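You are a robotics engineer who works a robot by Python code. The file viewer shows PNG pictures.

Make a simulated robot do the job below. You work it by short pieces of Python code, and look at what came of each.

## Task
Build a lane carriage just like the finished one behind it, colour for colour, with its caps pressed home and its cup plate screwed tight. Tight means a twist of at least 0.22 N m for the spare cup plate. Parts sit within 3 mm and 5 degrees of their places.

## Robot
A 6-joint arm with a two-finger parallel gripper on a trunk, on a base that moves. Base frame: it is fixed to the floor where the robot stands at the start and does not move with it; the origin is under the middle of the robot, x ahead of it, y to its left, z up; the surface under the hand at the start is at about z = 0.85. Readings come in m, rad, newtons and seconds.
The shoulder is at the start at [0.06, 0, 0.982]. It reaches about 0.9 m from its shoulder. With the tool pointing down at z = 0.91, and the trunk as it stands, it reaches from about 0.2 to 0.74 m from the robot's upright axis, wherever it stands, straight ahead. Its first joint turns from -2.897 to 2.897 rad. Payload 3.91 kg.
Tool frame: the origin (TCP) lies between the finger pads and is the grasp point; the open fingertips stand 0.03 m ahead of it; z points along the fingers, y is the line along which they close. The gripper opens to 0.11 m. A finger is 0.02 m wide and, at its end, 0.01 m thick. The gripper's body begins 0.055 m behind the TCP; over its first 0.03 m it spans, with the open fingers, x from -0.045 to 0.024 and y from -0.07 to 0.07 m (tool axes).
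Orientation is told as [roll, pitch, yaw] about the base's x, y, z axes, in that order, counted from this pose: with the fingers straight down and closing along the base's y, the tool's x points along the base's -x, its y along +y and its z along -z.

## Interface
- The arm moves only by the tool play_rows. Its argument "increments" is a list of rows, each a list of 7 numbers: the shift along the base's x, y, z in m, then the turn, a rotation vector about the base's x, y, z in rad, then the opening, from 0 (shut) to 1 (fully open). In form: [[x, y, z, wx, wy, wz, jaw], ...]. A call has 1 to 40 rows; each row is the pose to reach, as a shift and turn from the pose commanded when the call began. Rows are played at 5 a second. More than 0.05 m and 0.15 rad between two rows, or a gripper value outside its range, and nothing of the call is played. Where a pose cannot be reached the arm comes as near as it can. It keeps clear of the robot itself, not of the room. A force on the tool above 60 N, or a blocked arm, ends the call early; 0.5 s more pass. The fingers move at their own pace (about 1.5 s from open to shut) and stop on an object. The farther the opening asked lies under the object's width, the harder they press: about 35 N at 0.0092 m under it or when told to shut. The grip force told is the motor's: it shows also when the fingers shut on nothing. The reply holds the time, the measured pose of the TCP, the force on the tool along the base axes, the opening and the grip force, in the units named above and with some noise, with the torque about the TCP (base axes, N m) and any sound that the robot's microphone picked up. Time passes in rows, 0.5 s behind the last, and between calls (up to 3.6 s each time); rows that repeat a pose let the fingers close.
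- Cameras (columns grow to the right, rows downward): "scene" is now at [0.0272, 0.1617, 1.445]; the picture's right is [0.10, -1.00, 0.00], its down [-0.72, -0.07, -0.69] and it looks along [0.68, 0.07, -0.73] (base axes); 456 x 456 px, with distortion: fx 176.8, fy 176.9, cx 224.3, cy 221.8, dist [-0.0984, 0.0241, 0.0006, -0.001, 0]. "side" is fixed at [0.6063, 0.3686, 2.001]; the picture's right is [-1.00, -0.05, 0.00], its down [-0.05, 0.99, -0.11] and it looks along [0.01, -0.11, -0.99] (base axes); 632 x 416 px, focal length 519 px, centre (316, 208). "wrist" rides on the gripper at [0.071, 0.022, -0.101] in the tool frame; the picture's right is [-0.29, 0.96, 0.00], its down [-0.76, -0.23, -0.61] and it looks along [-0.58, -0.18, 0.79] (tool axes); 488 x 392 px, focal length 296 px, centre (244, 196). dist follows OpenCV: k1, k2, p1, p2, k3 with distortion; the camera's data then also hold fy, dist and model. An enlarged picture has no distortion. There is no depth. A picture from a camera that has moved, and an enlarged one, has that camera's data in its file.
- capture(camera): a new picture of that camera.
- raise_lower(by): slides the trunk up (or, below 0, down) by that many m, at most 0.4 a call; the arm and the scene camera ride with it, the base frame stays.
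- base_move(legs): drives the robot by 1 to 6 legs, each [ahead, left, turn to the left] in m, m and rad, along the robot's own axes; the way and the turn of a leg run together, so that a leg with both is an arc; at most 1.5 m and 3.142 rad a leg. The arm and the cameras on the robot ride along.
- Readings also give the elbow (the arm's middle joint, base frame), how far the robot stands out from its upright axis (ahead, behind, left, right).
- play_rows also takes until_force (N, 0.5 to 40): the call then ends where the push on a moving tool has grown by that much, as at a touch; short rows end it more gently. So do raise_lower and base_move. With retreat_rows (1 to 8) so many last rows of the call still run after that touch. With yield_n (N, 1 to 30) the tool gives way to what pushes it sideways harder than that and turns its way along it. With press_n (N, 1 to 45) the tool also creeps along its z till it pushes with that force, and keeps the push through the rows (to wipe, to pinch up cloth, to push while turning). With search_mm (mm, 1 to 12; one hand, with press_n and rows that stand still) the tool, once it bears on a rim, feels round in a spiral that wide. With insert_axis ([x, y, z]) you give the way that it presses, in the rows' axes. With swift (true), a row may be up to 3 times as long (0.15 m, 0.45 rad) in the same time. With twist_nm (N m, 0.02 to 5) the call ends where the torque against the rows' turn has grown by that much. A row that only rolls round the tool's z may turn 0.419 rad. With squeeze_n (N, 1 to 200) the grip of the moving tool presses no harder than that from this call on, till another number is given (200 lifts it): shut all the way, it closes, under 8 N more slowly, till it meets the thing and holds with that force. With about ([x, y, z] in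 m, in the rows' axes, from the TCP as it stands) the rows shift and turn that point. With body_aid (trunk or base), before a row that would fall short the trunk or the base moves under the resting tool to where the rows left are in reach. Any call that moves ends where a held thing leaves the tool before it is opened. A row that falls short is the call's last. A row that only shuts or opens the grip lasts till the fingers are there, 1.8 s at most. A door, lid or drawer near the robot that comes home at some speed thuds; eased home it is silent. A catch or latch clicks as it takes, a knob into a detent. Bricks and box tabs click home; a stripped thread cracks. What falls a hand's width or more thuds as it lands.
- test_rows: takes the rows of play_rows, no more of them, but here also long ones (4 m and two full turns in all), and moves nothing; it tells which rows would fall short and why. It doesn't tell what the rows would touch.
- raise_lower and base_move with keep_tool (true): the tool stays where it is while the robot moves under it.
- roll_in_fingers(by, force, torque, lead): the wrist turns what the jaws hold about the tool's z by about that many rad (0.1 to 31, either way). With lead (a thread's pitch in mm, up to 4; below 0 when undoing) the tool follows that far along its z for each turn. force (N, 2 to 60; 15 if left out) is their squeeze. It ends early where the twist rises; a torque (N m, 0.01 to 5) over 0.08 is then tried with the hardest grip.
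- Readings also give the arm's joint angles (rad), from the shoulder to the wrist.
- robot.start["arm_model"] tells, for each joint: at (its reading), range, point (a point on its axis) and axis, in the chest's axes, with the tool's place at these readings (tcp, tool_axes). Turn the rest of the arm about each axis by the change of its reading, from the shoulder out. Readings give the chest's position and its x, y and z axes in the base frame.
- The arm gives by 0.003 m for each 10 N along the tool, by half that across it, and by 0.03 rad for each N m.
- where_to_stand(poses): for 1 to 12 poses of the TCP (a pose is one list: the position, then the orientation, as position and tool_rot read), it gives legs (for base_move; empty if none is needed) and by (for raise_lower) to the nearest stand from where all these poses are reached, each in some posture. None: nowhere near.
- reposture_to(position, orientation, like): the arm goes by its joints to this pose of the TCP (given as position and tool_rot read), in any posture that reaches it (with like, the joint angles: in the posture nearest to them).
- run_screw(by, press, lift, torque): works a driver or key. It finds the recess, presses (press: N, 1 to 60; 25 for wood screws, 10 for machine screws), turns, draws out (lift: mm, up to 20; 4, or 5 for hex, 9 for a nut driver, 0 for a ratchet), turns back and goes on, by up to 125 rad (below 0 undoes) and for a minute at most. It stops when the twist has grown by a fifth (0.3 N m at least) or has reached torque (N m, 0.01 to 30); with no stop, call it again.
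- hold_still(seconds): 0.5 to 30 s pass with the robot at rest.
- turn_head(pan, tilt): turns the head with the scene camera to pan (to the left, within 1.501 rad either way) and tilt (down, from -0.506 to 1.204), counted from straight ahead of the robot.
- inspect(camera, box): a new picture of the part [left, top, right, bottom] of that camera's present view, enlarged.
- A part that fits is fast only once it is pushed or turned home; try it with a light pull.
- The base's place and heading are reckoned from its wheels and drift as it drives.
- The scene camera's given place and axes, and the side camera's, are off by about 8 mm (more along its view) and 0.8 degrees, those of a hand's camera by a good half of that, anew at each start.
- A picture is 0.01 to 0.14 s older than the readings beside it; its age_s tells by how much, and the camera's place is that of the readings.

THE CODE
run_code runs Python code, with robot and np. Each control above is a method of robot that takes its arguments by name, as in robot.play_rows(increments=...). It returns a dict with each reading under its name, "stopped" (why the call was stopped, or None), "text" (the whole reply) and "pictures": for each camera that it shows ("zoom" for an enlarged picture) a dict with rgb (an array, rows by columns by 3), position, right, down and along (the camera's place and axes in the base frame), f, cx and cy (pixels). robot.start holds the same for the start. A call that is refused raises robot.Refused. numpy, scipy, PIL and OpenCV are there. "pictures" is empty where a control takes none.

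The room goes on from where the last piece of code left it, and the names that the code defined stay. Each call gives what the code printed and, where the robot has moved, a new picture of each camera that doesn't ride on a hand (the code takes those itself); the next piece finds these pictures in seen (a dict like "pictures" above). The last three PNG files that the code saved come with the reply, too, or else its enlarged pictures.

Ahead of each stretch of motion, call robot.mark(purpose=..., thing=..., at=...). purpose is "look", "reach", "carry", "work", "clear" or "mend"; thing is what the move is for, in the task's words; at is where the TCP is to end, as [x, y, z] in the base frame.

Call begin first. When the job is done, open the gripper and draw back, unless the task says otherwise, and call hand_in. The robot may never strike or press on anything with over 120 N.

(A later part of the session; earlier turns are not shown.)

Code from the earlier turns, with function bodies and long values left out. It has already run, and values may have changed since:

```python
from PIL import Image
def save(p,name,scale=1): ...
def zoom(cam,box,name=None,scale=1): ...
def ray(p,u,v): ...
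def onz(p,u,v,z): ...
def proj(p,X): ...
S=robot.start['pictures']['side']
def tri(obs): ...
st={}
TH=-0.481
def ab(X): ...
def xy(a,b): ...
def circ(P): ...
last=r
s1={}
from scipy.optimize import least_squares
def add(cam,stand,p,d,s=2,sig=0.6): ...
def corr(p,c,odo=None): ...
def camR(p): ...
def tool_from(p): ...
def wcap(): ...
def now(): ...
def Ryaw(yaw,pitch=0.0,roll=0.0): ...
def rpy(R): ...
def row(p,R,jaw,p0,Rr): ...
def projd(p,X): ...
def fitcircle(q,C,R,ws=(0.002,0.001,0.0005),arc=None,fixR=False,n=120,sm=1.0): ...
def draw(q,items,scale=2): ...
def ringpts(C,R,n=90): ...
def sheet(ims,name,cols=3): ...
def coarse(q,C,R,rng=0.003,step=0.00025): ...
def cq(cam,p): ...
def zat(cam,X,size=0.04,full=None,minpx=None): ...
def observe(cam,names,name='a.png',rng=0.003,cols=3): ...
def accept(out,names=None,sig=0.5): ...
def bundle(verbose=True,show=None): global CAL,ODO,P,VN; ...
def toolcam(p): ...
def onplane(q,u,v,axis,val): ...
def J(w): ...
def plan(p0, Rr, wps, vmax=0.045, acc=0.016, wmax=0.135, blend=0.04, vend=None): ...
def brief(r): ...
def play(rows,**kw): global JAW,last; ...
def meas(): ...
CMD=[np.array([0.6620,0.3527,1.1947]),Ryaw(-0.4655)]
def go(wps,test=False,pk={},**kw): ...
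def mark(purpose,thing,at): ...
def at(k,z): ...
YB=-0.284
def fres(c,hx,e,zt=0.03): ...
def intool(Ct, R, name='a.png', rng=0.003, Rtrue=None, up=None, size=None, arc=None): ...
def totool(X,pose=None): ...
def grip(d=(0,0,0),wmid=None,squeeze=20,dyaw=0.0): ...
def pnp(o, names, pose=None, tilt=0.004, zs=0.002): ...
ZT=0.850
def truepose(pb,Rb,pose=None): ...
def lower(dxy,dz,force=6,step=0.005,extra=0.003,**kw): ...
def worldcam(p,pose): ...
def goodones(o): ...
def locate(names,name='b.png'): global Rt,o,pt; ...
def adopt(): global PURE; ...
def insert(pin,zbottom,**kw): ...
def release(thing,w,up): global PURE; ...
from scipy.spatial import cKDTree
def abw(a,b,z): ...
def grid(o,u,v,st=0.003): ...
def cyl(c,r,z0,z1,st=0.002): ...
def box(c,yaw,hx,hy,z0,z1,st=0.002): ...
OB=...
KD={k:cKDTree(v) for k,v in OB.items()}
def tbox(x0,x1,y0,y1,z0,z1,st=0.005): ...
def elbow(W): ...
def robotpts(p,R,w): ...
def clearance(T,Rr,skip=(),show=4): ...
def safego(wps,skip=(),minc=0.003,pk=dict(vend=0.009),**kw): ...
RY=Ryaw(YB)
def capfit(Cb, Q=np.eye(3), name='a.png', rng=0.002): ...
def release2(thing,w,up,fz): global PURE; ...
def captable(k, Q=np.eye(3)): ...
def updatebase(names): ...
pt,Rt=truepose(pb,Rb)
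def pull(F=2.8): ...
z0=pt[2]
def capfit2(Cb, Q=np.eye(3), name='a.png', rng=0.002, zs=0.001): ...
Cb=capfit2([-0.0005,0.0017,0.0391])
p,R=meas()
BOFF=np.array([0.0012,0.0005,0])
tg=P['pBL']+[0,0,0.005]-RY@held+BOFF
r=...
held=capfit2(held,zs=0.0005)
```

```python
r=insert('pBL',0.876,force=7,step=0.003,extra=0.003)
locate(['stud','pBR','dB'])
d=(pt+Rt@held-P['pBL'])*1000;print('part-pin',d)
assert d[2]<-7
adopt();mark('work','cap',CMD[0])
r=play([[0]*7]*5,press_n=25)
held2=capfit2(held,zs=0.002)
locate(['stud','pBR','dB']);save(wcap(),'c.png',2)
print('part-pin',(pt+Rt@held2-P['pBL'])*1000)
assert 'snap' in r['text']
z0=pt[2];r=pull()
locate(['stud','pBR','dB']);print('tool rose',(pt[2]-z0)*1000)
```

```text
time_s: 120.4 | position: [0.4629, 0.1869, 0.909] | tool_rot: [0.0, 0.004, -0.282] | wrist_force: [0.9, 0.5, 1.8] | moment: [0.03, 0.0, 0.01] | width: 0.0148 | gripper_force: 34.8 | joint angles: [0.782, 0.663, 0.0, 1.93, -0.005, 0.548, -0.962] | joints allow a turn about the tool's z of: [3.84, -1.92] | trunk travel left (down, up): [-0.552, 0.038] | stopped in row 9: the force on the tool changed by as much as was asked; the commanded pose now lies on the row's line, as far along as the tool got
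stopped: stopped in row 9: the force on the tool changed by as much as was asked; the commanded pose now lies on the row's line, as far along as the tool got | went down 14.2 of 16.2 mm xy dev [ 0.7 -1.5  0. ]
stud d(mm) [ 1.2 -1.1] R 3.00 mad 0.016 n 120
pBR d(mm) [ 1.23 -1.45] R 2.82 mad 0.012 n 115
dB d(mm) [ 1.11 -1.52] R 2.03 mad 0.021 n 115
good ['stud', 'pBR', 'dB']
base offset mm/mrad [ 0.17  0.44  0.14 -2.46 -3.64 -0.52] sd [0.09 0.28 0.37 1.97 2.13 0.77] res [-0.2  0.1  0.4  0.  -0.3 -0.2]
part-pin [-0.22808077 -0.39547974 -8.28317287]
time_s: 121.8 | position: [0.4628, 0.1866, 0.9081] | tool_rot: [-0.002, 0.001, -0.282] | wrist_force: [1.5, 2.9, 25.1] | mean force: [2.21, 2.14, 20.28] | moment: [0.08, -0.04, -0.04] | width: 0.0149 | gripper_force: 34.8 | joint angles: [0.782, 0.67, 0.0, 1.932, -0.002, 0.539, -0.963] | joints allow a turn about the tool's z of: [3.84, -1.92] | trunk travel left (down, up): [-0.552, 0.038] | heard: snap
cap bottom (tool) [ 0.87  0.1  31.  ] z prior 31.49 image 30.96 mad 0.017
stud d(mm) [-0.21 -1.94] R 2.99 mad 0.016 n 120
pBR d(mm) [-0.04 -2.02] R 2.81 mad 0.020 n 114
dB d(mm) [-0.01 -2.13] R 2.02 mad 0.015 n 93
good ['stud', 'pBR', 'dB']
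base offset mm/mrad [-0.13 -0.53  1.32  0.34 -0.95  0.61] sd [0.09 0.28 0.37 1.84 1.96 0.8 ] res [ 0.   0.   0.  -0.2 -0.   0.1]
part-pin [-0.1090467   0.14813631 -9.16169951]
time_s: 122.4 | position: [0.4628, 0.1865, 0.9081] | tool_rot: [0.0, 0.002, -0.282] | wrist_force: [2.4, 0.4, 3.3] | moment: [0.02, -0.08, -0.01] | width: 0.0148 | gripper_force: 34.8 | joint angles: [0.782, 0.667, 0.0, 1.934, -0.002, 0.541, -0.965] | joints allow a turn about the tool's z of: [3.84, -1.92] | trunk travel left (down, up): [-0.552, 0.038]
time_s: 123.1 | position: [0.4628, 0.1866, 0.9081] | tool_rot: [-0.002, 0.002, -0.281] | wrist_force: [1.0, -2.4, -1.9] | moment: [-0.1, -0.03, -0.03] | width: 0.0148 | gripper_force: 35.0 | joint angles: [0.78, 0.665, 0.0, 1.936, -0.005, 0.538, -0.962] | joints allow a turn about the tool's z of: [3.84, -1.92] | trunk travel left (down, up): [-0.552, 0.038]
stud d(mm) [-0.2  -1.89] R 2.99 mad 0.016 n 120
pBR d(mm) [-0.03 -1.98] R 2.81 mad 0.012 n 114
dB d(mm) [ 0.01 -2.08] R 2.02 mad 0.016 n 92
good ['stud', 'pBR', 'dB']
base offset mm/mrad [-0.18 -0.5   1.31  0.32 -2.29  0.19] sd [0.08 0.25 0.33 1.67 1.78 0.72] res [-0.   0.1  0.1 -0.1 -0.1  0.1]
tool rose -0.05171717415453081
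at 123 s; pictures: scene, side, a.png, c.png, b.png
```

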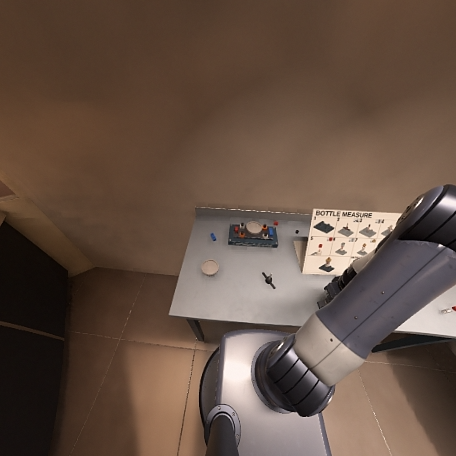

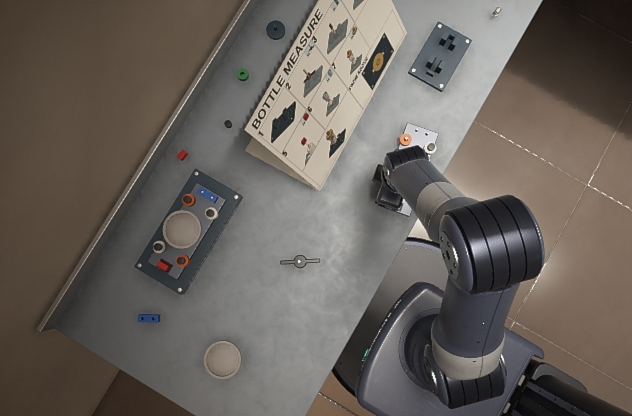

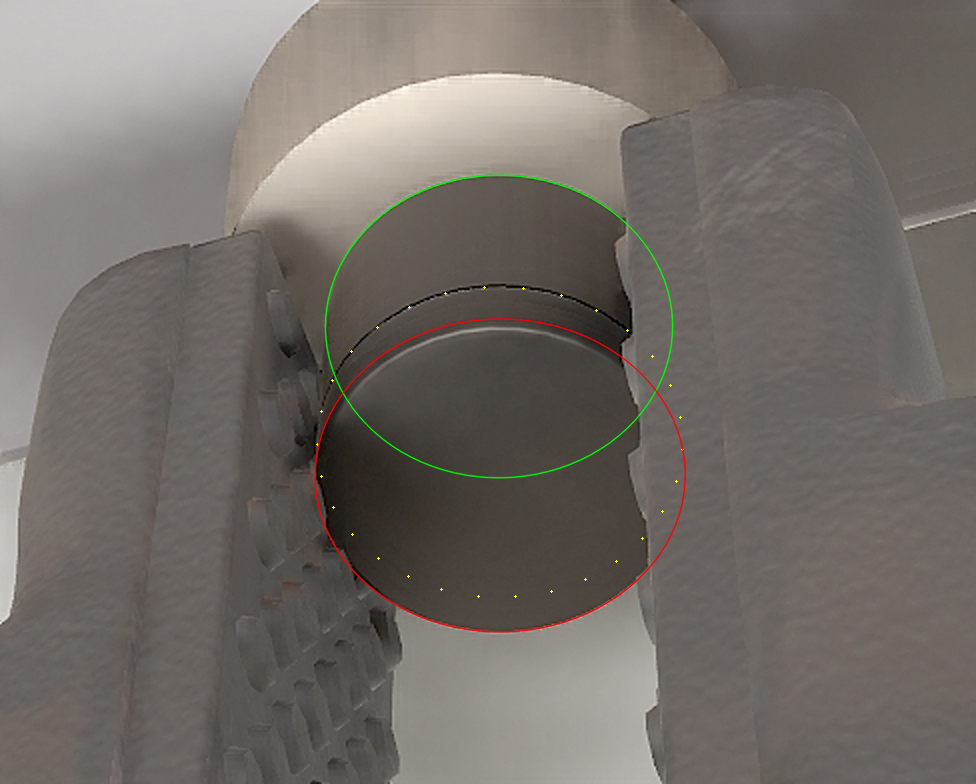

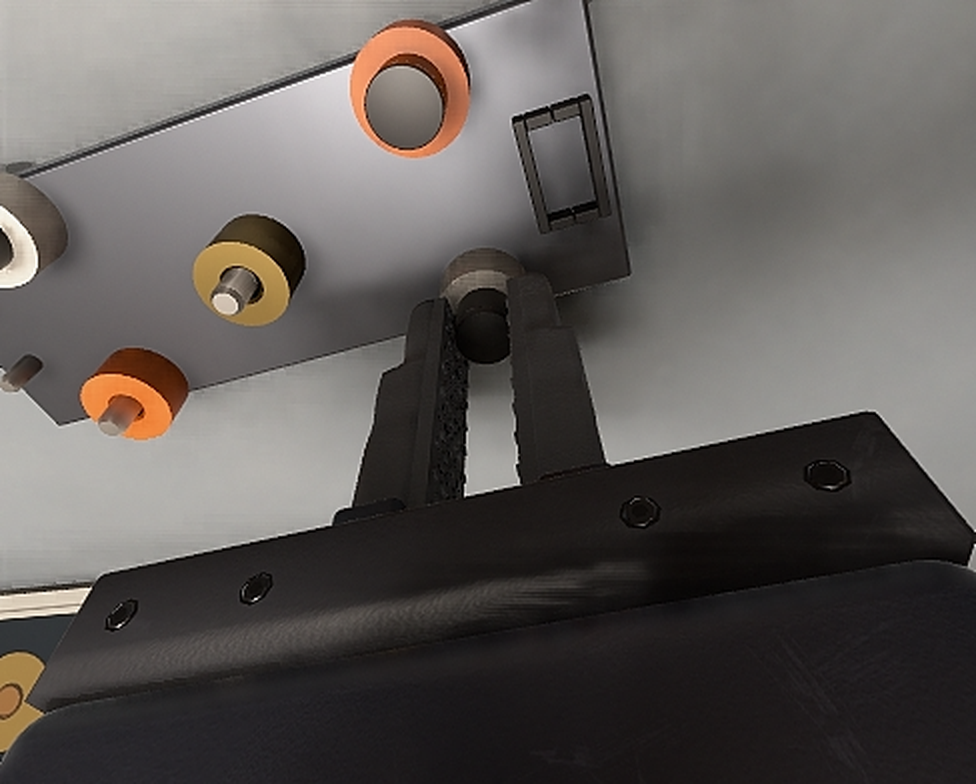

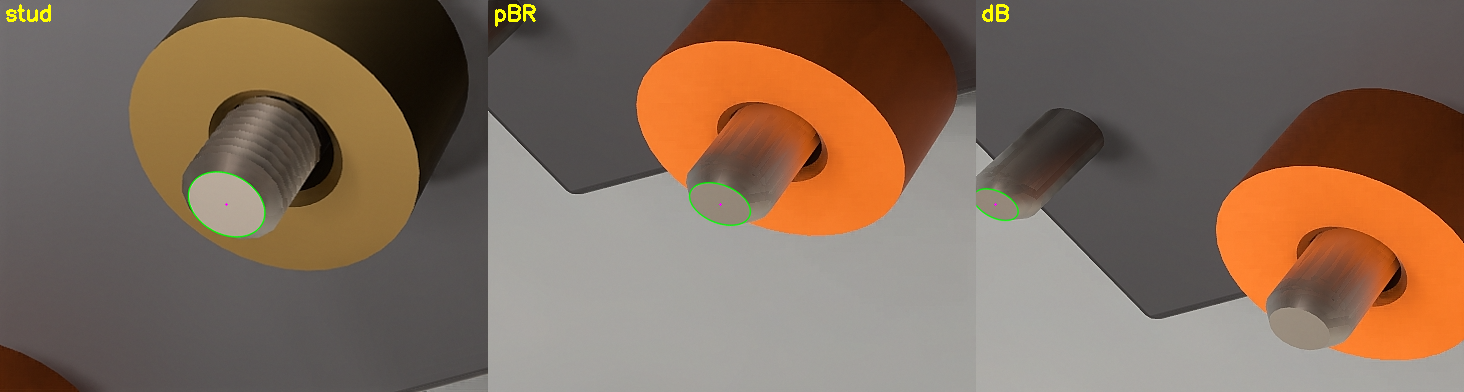

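```python
def posec(p,R,w,skip=()):
    best=(0.06,None)
    for part,(X,r) in robotpts(p,R,w).items():
        for k,kd in KD.items():
            if k in skip: continue
            d=(kd.query(X,distance_upper_bound=np.max(r)+0.06)[0]-r).min()
            if d<best[0]: best=(d,(k,part))
    return best,elbow(p+R@np.array([0,0,-0.205]))[1]
for dy in (-120,-105,-90,-75,-60,-45,0,30,45,60,75,90,105,120,135):
    line=[]
    for pit in (0,10,15,20,25):
        s_=-1 if dy<0 else 1
        R=Ryaw(TH+np.radians(dy),s_*np.radians(pit));tip=at('cap4',ZT+0.002+0.0095*np.sin(np.radians(pit)));p=tip-R[:,2]*0.03
        (d,wh),D=posec(p,R,0.034,['cap4']);line.append('%3d:%4.0f %s D%.3f'%(pit,d*1000,wh[0][:2]+'/'+wh[1][:4] if wh else '-',D))
    print(dy,' | '.join(line))
z=zoom('side',[150,60,330,200],'a.png',2)
```

```text
-120   0: -37 bo/fore D0.658 |  10: -13 bo/fore D0.669 |  15: -12 wa/cam D0.676 |  20: -17 wa/cam D0.682 |  25: -21 wa/cam D0.690
-105   0: -37 bo/fore D0.658 |  10: -11 bo/fore D0.659 |  15:   4 bo/body D0.660 |  20:   7 bo/body D0.662 |  25:   9 wa/body D0.665
-90   0: -37 bo/fore D0.658 |  10: -11 bo/fore D0.648 |  15:   5 bo/fore D0.644 |  20:   7 bo/body D0.641 |  25:   7 bo/body D0.639
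-75   0: -37 bo/fore D0.658 |  10: -14 bo/fore D0.638 |  15:   1 bo/body D0.629 |  20:   1 bo/body D0.621 |  25:   1 bo/body D0.614
-60   0: -37 bo/fore D0.658 |  10: -19 bo/fore D0.629 |  15:  -6 bo/fore D0.616 |  20:   1 bo/body D0.603 |  25:   1 bo/body D0.592
-45   0: -37 bo/fore D0.658 |  10: -26 bo/fore D0.623 |  15: -17 bo/fore D0.606 |  20:  -8 bo/fore D0.590 |  25:  -6 bo/wris D0.574
0   0: -37 bo/fore D0.658 |  10: -37 bo/fore D0.697 |  15: -35 bo/fore D0.717 |  20: -39 wa/wris D0.736 |  25: -50 wa/wris D0.755
30   0: -37 bo/fore D0.658 |  10: -23 bo/fore D0.687 |  15: -14 bo/fore D0.702 |  20: -28 wa/wris D0.717 |  25: -45 wa/wris D0.731
45   0: -37 bo/fore D0.658 |  10: -17 bo/fore D0.679 |  15:  -5 bo/fore D0.690 |  20: -16 wa/wris D0.701 |  25: -29 wa/wris D0.712
60   0: -37 bo/fore D0.658 |  10: -13 bo/fore D0.669 |  15:   1 wa/body D0.676 |  20:   1 wa/wris D0.682 |  25:  -9 wa/wris D0.690
75   0: -37 bo/fore D0.658 |  10: -11 bo/fore D0.659 |  15:   5 bo/fore D0.660 |  20:   7 wa/body D0.662 |  25:   5 wa/body D0.665
90   0: -37 bo/fore D0.658 |  10: -11 bo/fore D0.648 |  15:   5 bo/fore D0.644 |  20:   7 bo/body D0.641 |  25:   7 bo/body D0.639
105   0: -37 bo/fore D0.658 |  10: -14 bo/fore D0.638 |  15:   1 bo/body D0.629 |  20:   1 bo/body D0.621 |  25:   0 bo/body D0.614
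120   0: -37 bo/fore D0.658 |  10: -19 bo/fore D0.629 |  15:  -6 bo/fore D0.616 |  20:   0 bo/body D0.603 |  25:   1 bo/body D0.592
135   0: -37 bo/fore D0.658 |  10: -26 bo/fore D0.623 |  15: -17 bo/fore D0.606 |  20:  -8 bo/fore D0.590 |  25:  -6 bo/wris D0.574
at 123 s; pictures: a.png
```

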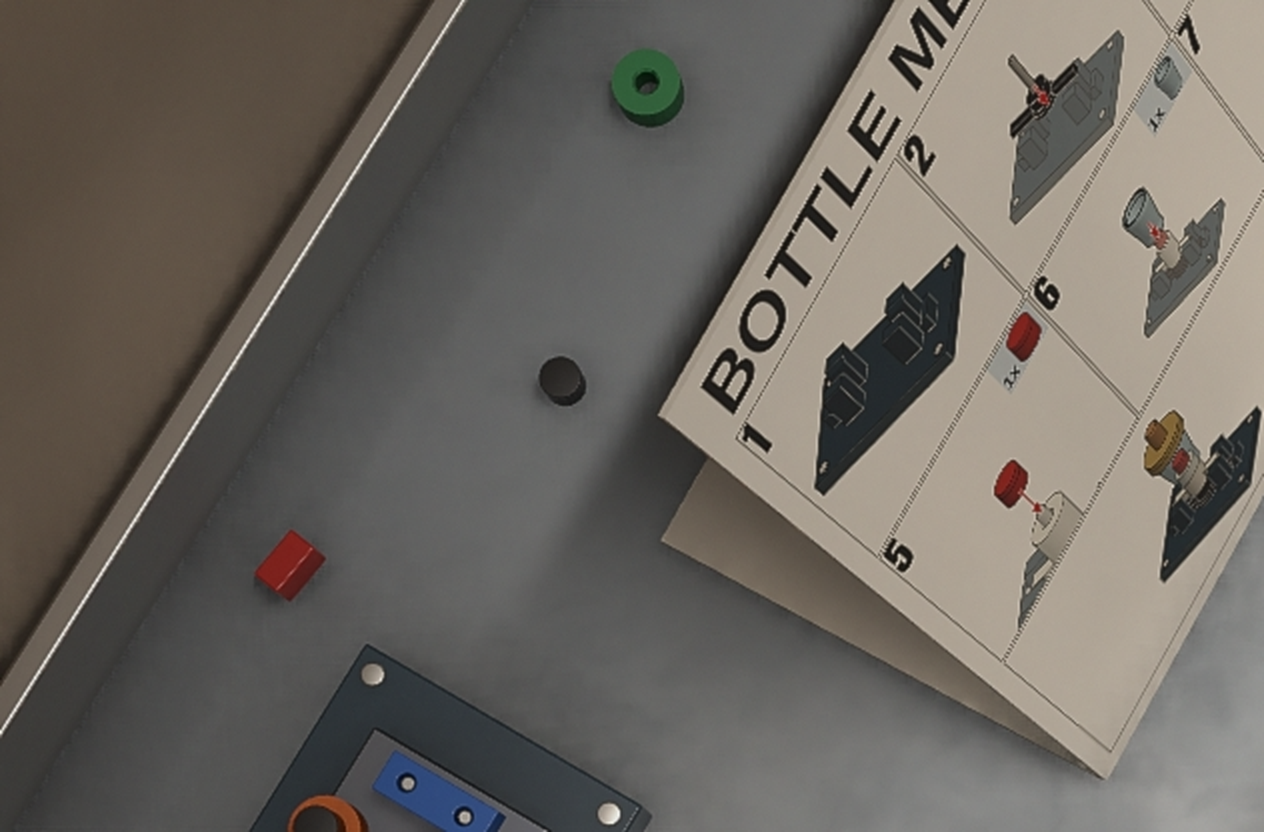

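```python
qS=cq('side',S)
tr=onz(qS,319,0,P['btop'][2]);print('top edge further right',ab(tr))
qb=corr(st['sc_board'],CAL['scene'],ODO);print(ab(onz(qb,785/2,270/2,P['btop'][2])),ab(onz(qb,438/2,910/2,0.853)))
bd=abw(0.022,-0.43,0)
OB['board']=np.concatenate([grid(at(P['bbl'],ZT),P['btop']-at(P['bbl'],ZT),bd),grid(at(P['bbl'],ZT+0.003),at(P['bback'],ZT)-at(P['bbl'],ZT),bd)]);KD['board']=cKDTree(OB['board'])
P['green']=onz(qS,243,74,0.864);KD['green']=cKDTree(cyl(P['green'],.013,ZT,.864))
for dy in (-105,-90,-80,-70,-60,60,70,80,90,100,110,120):
    line=[]
    for pit in (15,18,21,24,28):
        s_=-1 if dy<0 else 1
        R=Ryaw(TH+np.radians(dy),s_*np.radians(pit));tip=at('cap4',ZT+0.002+0.0095*np.sin(np.radians(pit)));p=tip-R[:,2]*0.03
        (d,wh),D=posec(p,R,0.034,['cap4']);line.append('%3d:%4.0f %s D%.3f'%(pit,d*1000,wh[0][:2]+'/'+wh[1][:4] if wh else '-',D))
    print(dy,' | '.join(line))
save(s1['sc_parts']['rgb'][40:280,280:456],'a.png',4)
save(s1['wr']['rgb'][70:290,100:300],'b.png',4)
```

```text
top edge further right [0.613 0.199 1.114]
[0.606 0.31  1.114] [0.45  0.356 0.853]
-105  15:   4 bo/fore D0.660 |  18:  12 wa/body D0.661 |  21:  11 wa/body D0.663 |  24:  10 wa/cam D0.664 |  28:   8 wa/body D0.667
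-90  15:   4 bo/fore D0.644 |  18:  14 bo/fore D0.642 |  21:  21 wa/body D0.641 |  24:  19 wa/body D0.639 |  28:  17 wa/body D0.638
-80  15:   2 bo/fore D0.634 |  18:  11 bo/fore D0.630 |  21:  21 bo/fore D0.626 |  24:  25 wa/body D0.623 |  28:  24 mo/cam D0.619
-70  15:  -2 bo/fore D0.625 |  18:   7 bo/fore D0.619 |  21:  16 bo/fore D0.613 |  24:  25 bo/fore D0.608 |  28:  15 mo/cam D0.601
-60  15:  -7 bo/fore D0.616 |  18:   1 bo/fore D0.608 |  21:   9 bo/fore D0.601 |  24:  18 bo/fore D0.594 |  28:  16 mo/cam D0.585
60  15:   1 bo/fore D0.676 |  18:   1 wa/body D0.680 |  21:  -1 wa/wris D0.684 |  24:  -7 wa/wris D0.688 |  28: -14 wa/wris D0.694
70  15:   4 bo/fore D0.665 |  18:   3 wa/body D0.667 |  21:   1 wa/body D0.670 |  24:   1 wa/body D0.672 |  28:   1 wa/body D0.676
80  15:   5 bo/fore D0.655 |  18:  11 wa/body D0.655 |  21:   8 wa/body D0.655 |  24:   5 wa/body D0.656 |  28:   1 wa/body D0.657
90  15:   4 bo/fore D0.644 |  18:  14 bo/fore D0.642 |  21:  16 wa/body D0.641 |  24:  15 wa/body D0.639 |  28:  14 wa/body D0.638
100  15:   2 bo/fore D0.634 |  18:  11 bo/fore D0.630 |  21:  21 bo/fore D0.626 |  24:  28 wa/body D0.623 |  28:  27 wa/body D0.619
110  15:  -2 bo/fore D0.625 |  18:   7 bo/fore D0.619 |  21:  16 bo/fore D0.613 |  24:  25 bo/fore D0.608 |  28:  28 bo/fing D0.601
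120  15:  -7 bo/fore D0.616 |  18:   1 bo/fore D0.608 |  21:   9 bo/fore D0.601 |  24:  18 bo/fore D0.594 |  28:  28 bo/fing D0.585
at 123 s; pictures: a.png, b.png
```

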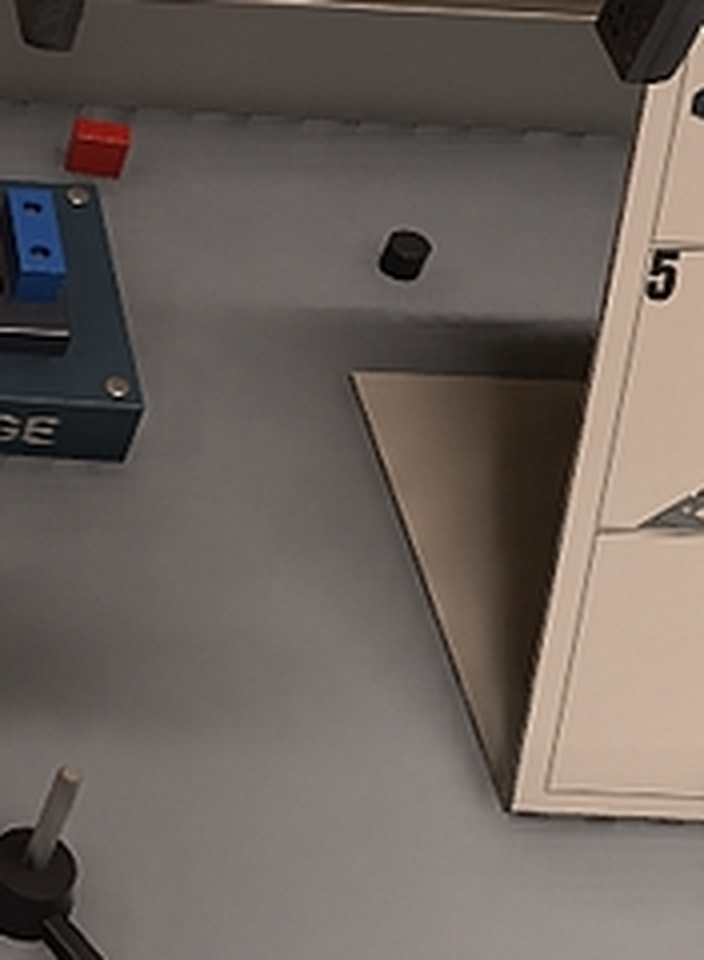

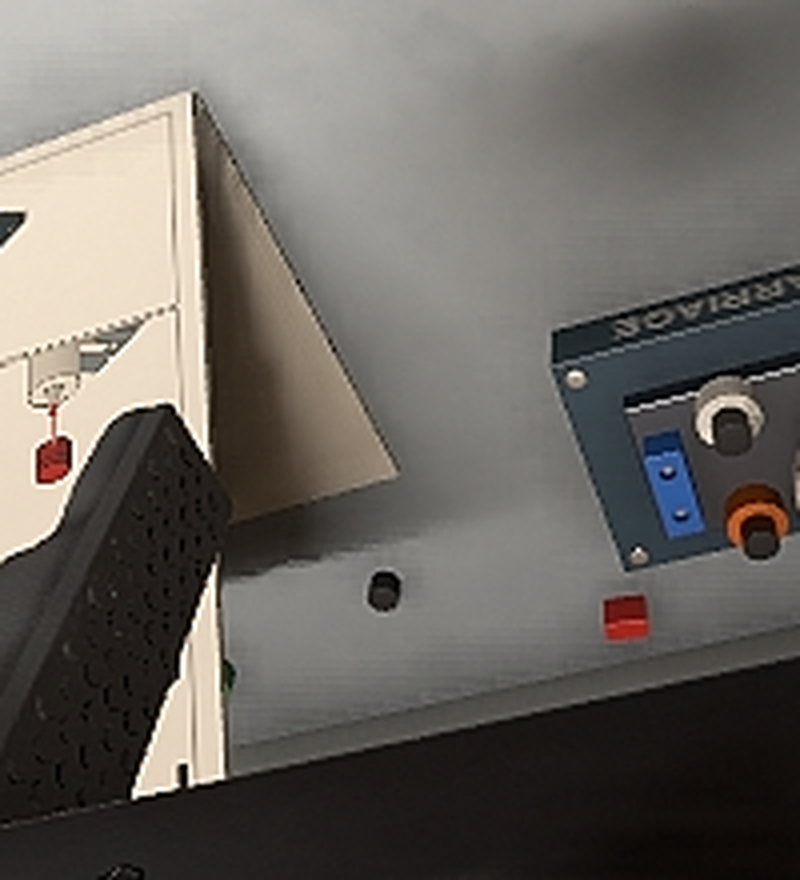

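```python
PIT=np.radians(20);Y4=TH+np.radians(98);R4=Ryaw(Y4,PIT)
Q4=R4.T@Ryaw(Y4)   # cap axes in the tool frame
lean=np.array([np.cos(Y4),np.sin(Y4),0])
tip4=at('cap4',0.8502+0.002+0.0095*np.sin(PIT))-lean*0.003;g4=tip4-R4[:,2]*0.03
want4=R4.T@(at('cap4',0.8502)-g4);print('cap bottom in tool',want4*1000)
r=release2('cap',0.026,0.95,-1.0)
wps=[(at(CMD[0],0.97),None,None),(abw(0.42,0.60,0.995),Ryaw(0.45,0.12),None),(abw(0.68,0.58,0.995),R4,J(0.034)),(g4-R4[:,2]*0.04+lean*0.012,None,None)]
mark('reach','cap',g4)
r=safego(wps,skip=['pBL'],minc=0.015,pk=dict(vend=0.008,blend=0.07))
o=observe('wrist',['cap4','green' if False else 'sBR'],'b.png',rng=0.004)
q=cq('side',zoom('side',[150,60,390,240]))
RP=robotpts(CMD[0],CMD[1],0.034)
its=[(ringpts(X,rr),(0,255,0),True) for X,rr in zip(RP['forearm'][0][::4],RP['forearm'][1][::4])]+[(ringpts(RP['wrist'][0][0],0.054),(255,255,0),True),(ringpts(P['btop'],0.003),(255,0,0),True)]
Image.fromarray(draw(q,its,2)).save('a.png')
z=zoom('scene',[270,170,360,260],'b.png',2)
save(wcap(),'c.png',2)
```

```text
cap bottom in tool [-4.61440704e+00  7.04396663e-15  3.39065660e+01]
time_s: 123.7 | position: [0.4623, 0.1867, 0.9083] | tool_rot: [0.0, 0.002, -0.281] | wrist_force: [-0.4, 0.8, 0.2] | mean force: [0.81, -1.0, -1.18] | moment: [0.02, -0.01, -0.01] | width: 0.0263 | gripper_force: 0.2 | joint angles: [0.784, 0.663, 0.0, 1.937, -0.005, 0.539, -0.963] | joints allow a turn about the tool's z of: [3.84, -1.92] | trunk travel left (down, up): [-0.552, 0.038]
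meas-cmd [-1.  -1.2  0.8]
max reach 0.623; [(('base', 'fingers'), np.float64(25.8), 0.0), (('wall', 'body'), np.float64(29.8), 18.0), (('cap4', 'fingers'), np.float64(35.2), 18.0), (('pFL', 'fingers'), np.float64(38.4), 0.0)]
time_s: 128.0 | position: [0.8413, 0.0942, 0.9204] | tool_rot: [0.0, 0.351, 1.23] | wrist_force: [-0.1, -0.8, 0.2] | moment: [-0.03, 0.0, -0.01] | width: 0.0333 | gripper_force: 0.0 | joint angles: [0.147, 1.19, 0.0, 0.785, -0.38, 1.098, -1.677] | joints allow a turn about the tool's z of: [4.538, -1.222] | trunk travel left (down, up): [-0.552, 0.038]
cmd [0.8398 0.0955 0.9212] [0.     0.3491 1.2294] cam-cmd [ 1.7 -0.9 -0.4] [-0.3  0.3 -0.4] read-cmd [ 1.5 -1.3 -0.8]
cap4 d(mm) [ 0.99 -0.25] R 7.88 mad 0.059 n 120
sBR d(mm) [ 0.14 -0.84] R 3.95 mad 0.146 n 94
at 128 s; pictures: scene, side, a.png, b.png, c.png
```

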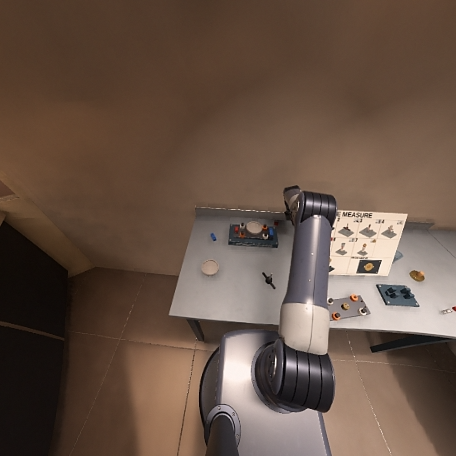

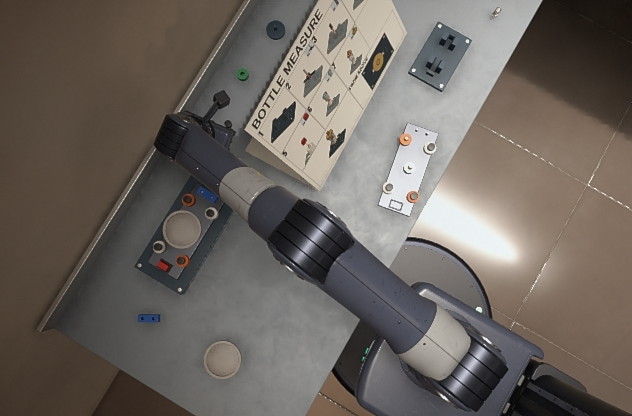

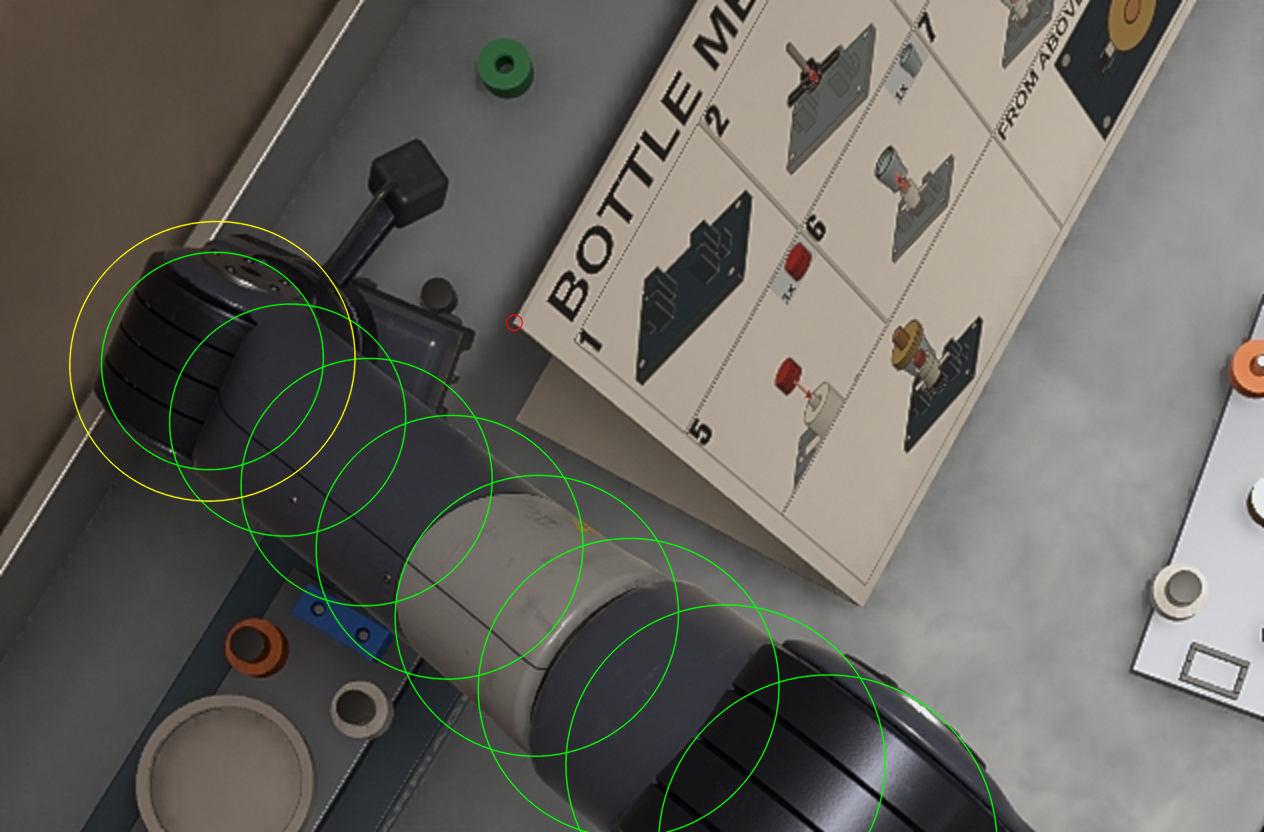

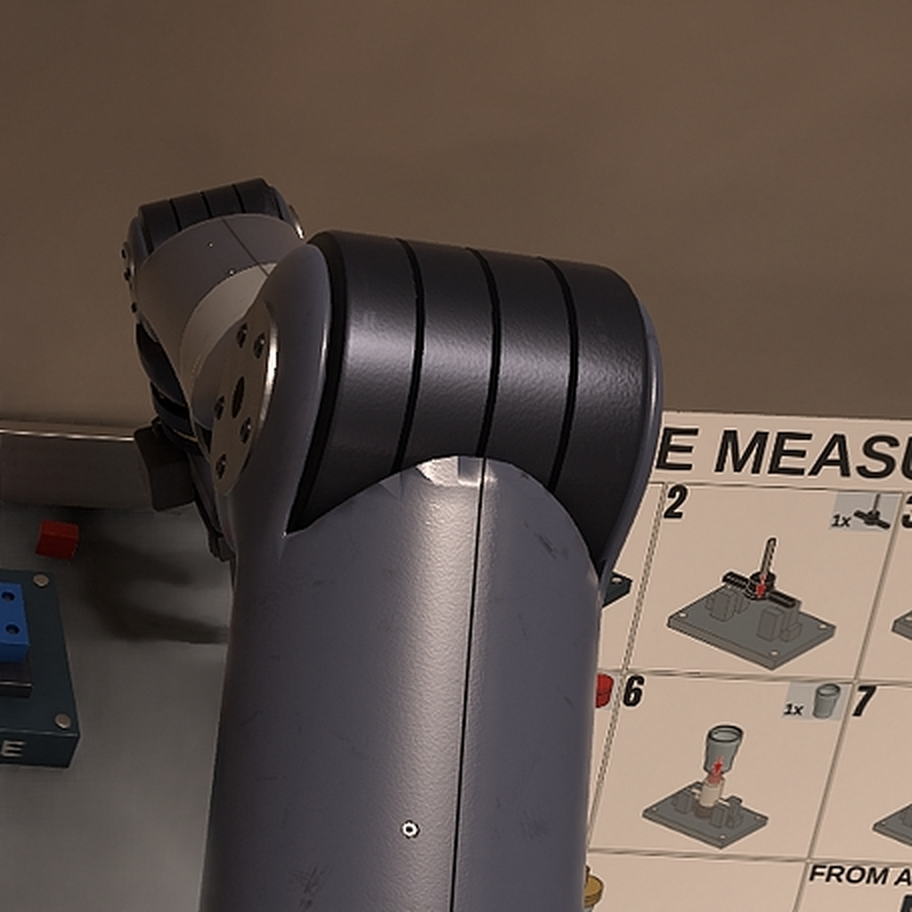

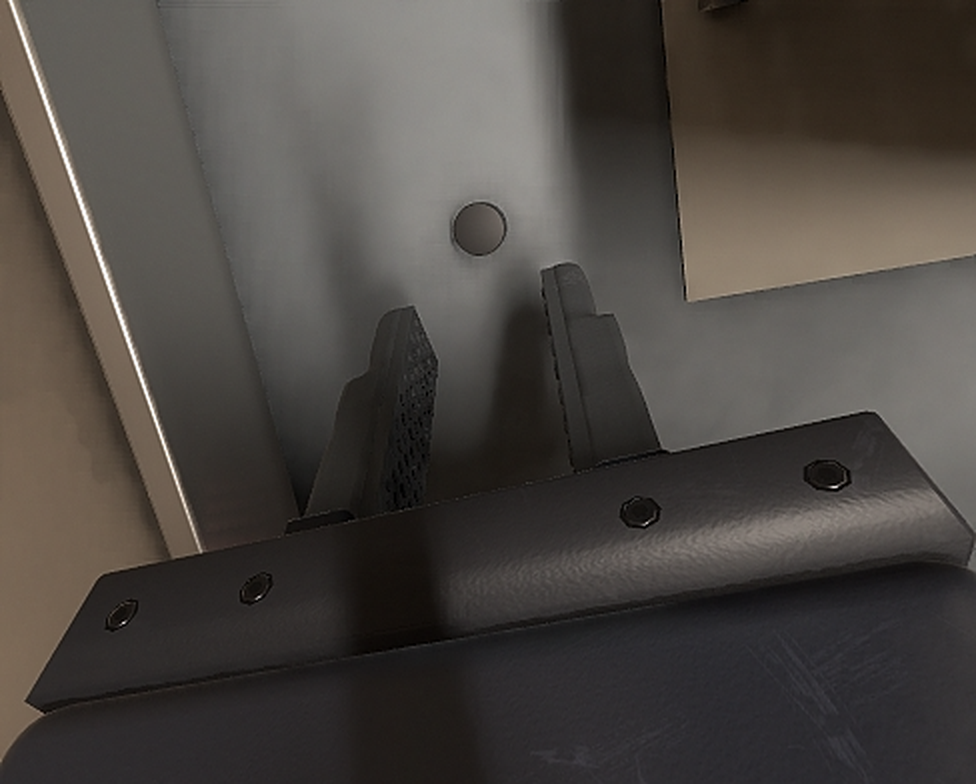

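```python
w4=wcap();q=cq('wrist',w4)
print('rail front',[ab(onz(q,u/2,v/2,0.911)) for u,v in [(12,5),(199,548)]],'back',[ab(onz(q,u/2,v/2,0.911)) for u,v in [(1,85),(171,553)]],'foot',[ab(onz(q,u/2,v/2,0.8502)) for u,v in [(162,10),(296,500)]])
accept(o,['cap4'],sig=1)
mark('reach','cap',g4)
r=safego([(g4+[-0.0005,0.0006,0.002],None,None)],minc=0.004,pk=dict(vend=0.006,acc=0.012))
f=None
def topfit(Ct,Q,name='a.png',rng=0.003):
    full=wcap();q=toolcam(full);u,v=proj(q,Ct);h=33
    p=zoom('wrist',[int(u-h),int(v-h),int(u+h),int(v+h)]);q=toolcam(p)
    q.update(position=Q.T@q['position'],right=Q.T@q['right'],down=Q.T@q['down'],along=Q.T@q['along']);return q
p,R=meas();Cb=capfit2(totool(at('cap4',0.8502),(p,CMD[1])),Q4,rng=0.003,zs=0.0007)
save(wcap(),'c.png',2)
```

```text
rail front [array([0.796, 0.378, 0.911]), array([0.794, 0.517, 0.911])] back [array([0.805, 0.392, 0.911]), array([0.804, 0.518, 0.911])] foot [array([0.796, 0.363, 0.85 ]), array([0.795, 0.534, 0.85 ])]
max reach 0.630; [(('cap4', 'fingers'), np.float64(8.5), 4.0), (('board', 'forearm'), np.float64(16.2), 4.0), (('wall', 'body'), np.float64(27.0), 4.0), (('board', 'fingers'), np.float64(31.7), 4.0)]
time_s: 129.3 | position: [0.8311, 0.0714, 0.8846] | tool_rot: [0.0, 0.351, 1.228] | wrist_force: [-0.7, -0.4, -0.1] | moment: [-0.03, 0.01, 0.0] | width: 0.0333 | gripper_force: 0.0 | joint angles: [0.185, 1.267, 0.0, 0.747, -0.386, 1.049, -1.698] | joints allow a turn about the tool's z of: [4.712, -1.222] | trunk travel left (down, up): [-0.552, 0.038]
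cmd [0.8307 0.0719 0.8856] [0.     0.3491 1.2294] cam-cmd [ 0.1 -0.3 -0.3] [-2.8 -0.6  1.4] read-cmd [ 0.4 -0.5 -1. ]
cap bottom (tool) [-4.67 -1.14 35.4 ] z prior 34.78 image 34.90 mad 0.009
at 129 s; pictures: scene, side, a.png, c.png
```

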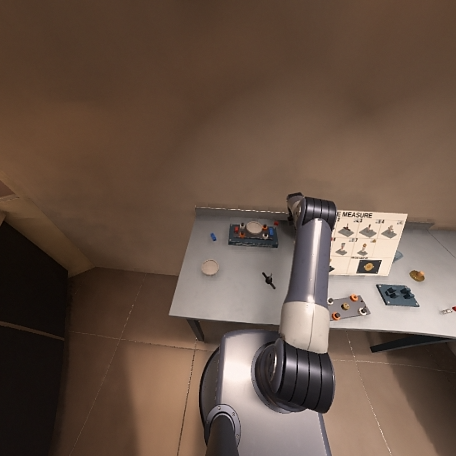

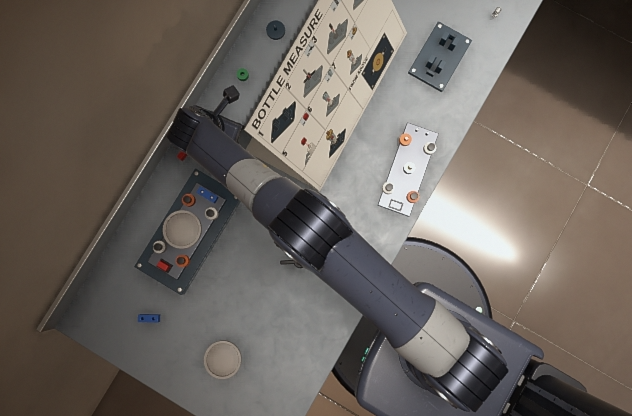

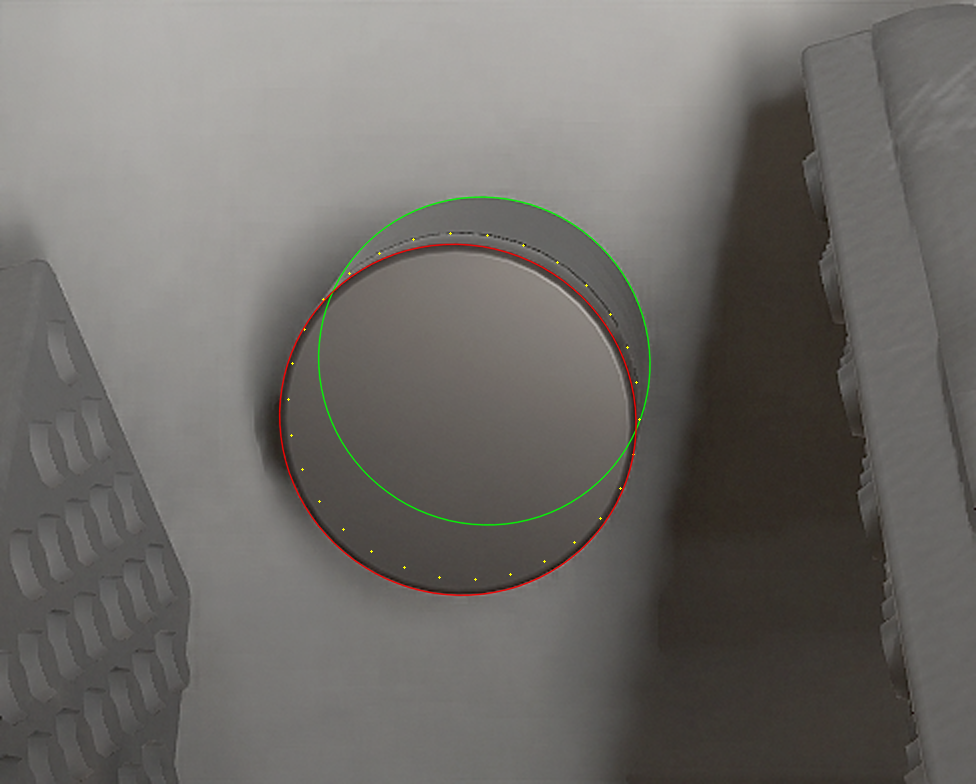

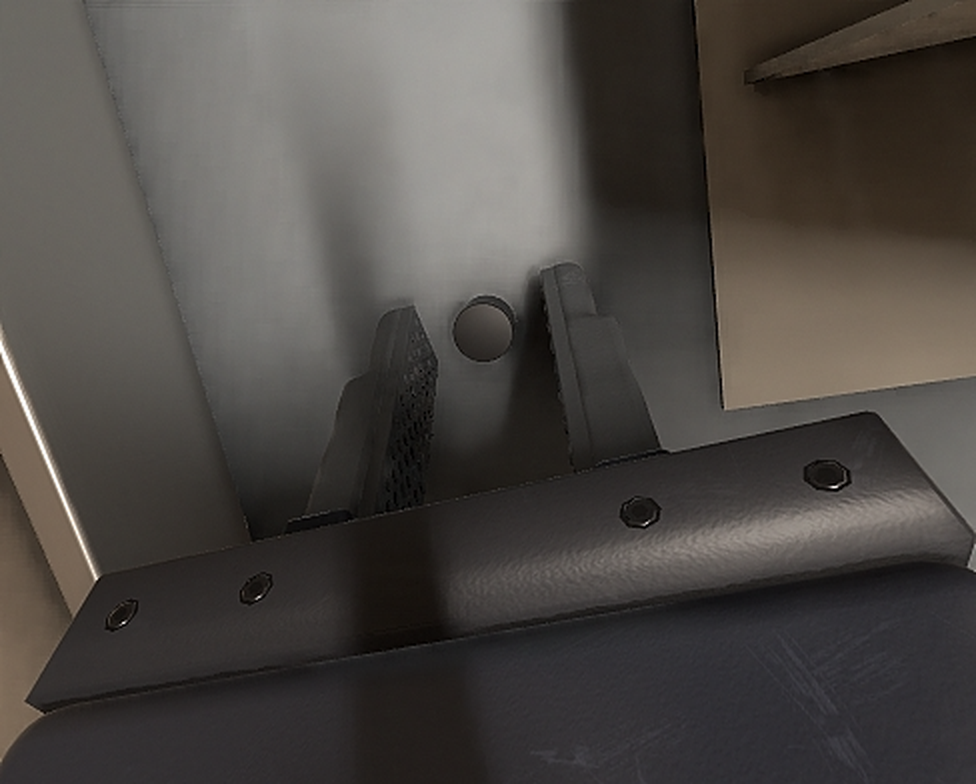

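```python
updatebase(['pBR','stud','dB','dF'])
r=grip(CMD[1]@(Cb-want4)+[0,0,0.0003],0.026,squeeze=200);del KD['cap4']
assert 0.011<r['width']<0.018
held=capfit2(want4,Q4,zs=0.0007)
RP4=Ryaw(YB,PIT)
mark('carry','cap',at('pBR',0.876)-RP4@held)
tg=P['pBR']+[0,0,0.006]-RP4@held+BOFF
r=safego([(CMD[0]-R4[:,2]*0.05,None,None),(abw(0.68,0.58,0.995),None,None),(abw(0.40,0.60,0.995),Ryaw(0.35,PIT),None),(at(tg,0.962),RP4,None),(tg,None,None)],skip=['pBR'],minc=0.012,pk=dict(vend=0.008,blend=0.07))
held=capfit2(held,Q4,zs=0.0005)
locate(['stud','dB','dF']);save(wcap(),'c.png',2)
print('part-pin',(pt+Rt@held-P['pBR'])*1000)
```

```text
pBR d(mm) [ 0.3  -0.23] R 2.86 mad 0.019 n 120
stud d(mm) [ 0.17 -0.11] R 2.97 mad 0.020 n 120
dB d(mm) [ 0.38 -0.34] R 2.01 mad 0.020 n 120
dF d(mm) [ 0.32 -0.33] R 2.03 mad 0.021 n 120
plate moved (mm, mm, mrad) [ 0.14 -0.2   0.99] res 0.05
time_s: 130.0 | position: [0.8316, 0.0686, 0.8849] | tool_rot: [0.0, 0.351, 1.23] | wrist_force: [0.0, -0.5, -0.1] | moment: [-0.05, 0.01, 0.02] | width: 0.015 | gripper_force: 35.4 | joint angles: [0.185, 1.274, 0.0, 0.733, -0.386, 1.056, -1.702] | joints allow a turn about the tool's z of: [4.712, -1.222] | trunk travel left (down, up): [-0.552, 0.038]
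cap bottom (tool) [-5.790e+00  3.000e-02  3.442e+01] z prior 33.44 image 34.77 mad 0.037
max reach 0.630; [(('board', 'forearm'), np.float64(19.6), 0.0), (('wall', 'body'), np.float64(26.3), 0.0), (('base', 'fingers'), np.float64(27.5), 21.0), (('pFR', 'fingers'), np.float64(38.6), 21.0)]
time_s: 134.7 | position: [0.4342, 0.0741, 0.9258] | tool_rot: [0.003, 0.347, -0.284] | wrist_force: [0.4, -0.3, 0.2] | moment: [-0.02, -0.02, -0.05] | width: 0.0149 | gripper_force: 34.6 | joint angles: [0.794, 0.874, 0.0, 1.44, -0.328, 1.054, -0.78] | joints allow a turn about the tool's z of: [3.665, -2.094] | trunk travel left (down, up): [-0.552, 0.038]
cmd [0.4359 0.0765 0.9264] [-0.      0.3491 -0.284 ] cam-cmd [-2.1 -0.  -0.9] [ 3.9 -0.7 -1.3] read-cmd [-1.7 -2.4 -0.6]
cap bottom (tool) [-5.88  0.05 34.36] z prior 34.32 image 34.27 mad 0.018
stud d(mm) [0.03 0.53] R 2.99 mad 0.016 n 120
dB d(mm) [0.25 0.63] R 2.02 mad 0.002 n 120
dF d(mm) [0.27 0.59] R 2.02 mad 0.008 n 120
good ['stud', 'dB', 'dF']
base offset mm/mrad [ 1.98  0.37  0.72 -0.65 -1.09  3.46] sd [0.04 0.05 0.34 3.92 3.07 0.62] res [ 0.   0.1  0.1 -0.2 -0.2  0.1]
part-pin [-0.89599425  0.08742972  5.251106  ]
at 135 s; pictures: scene, side, a.png, b.png, c.png
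```

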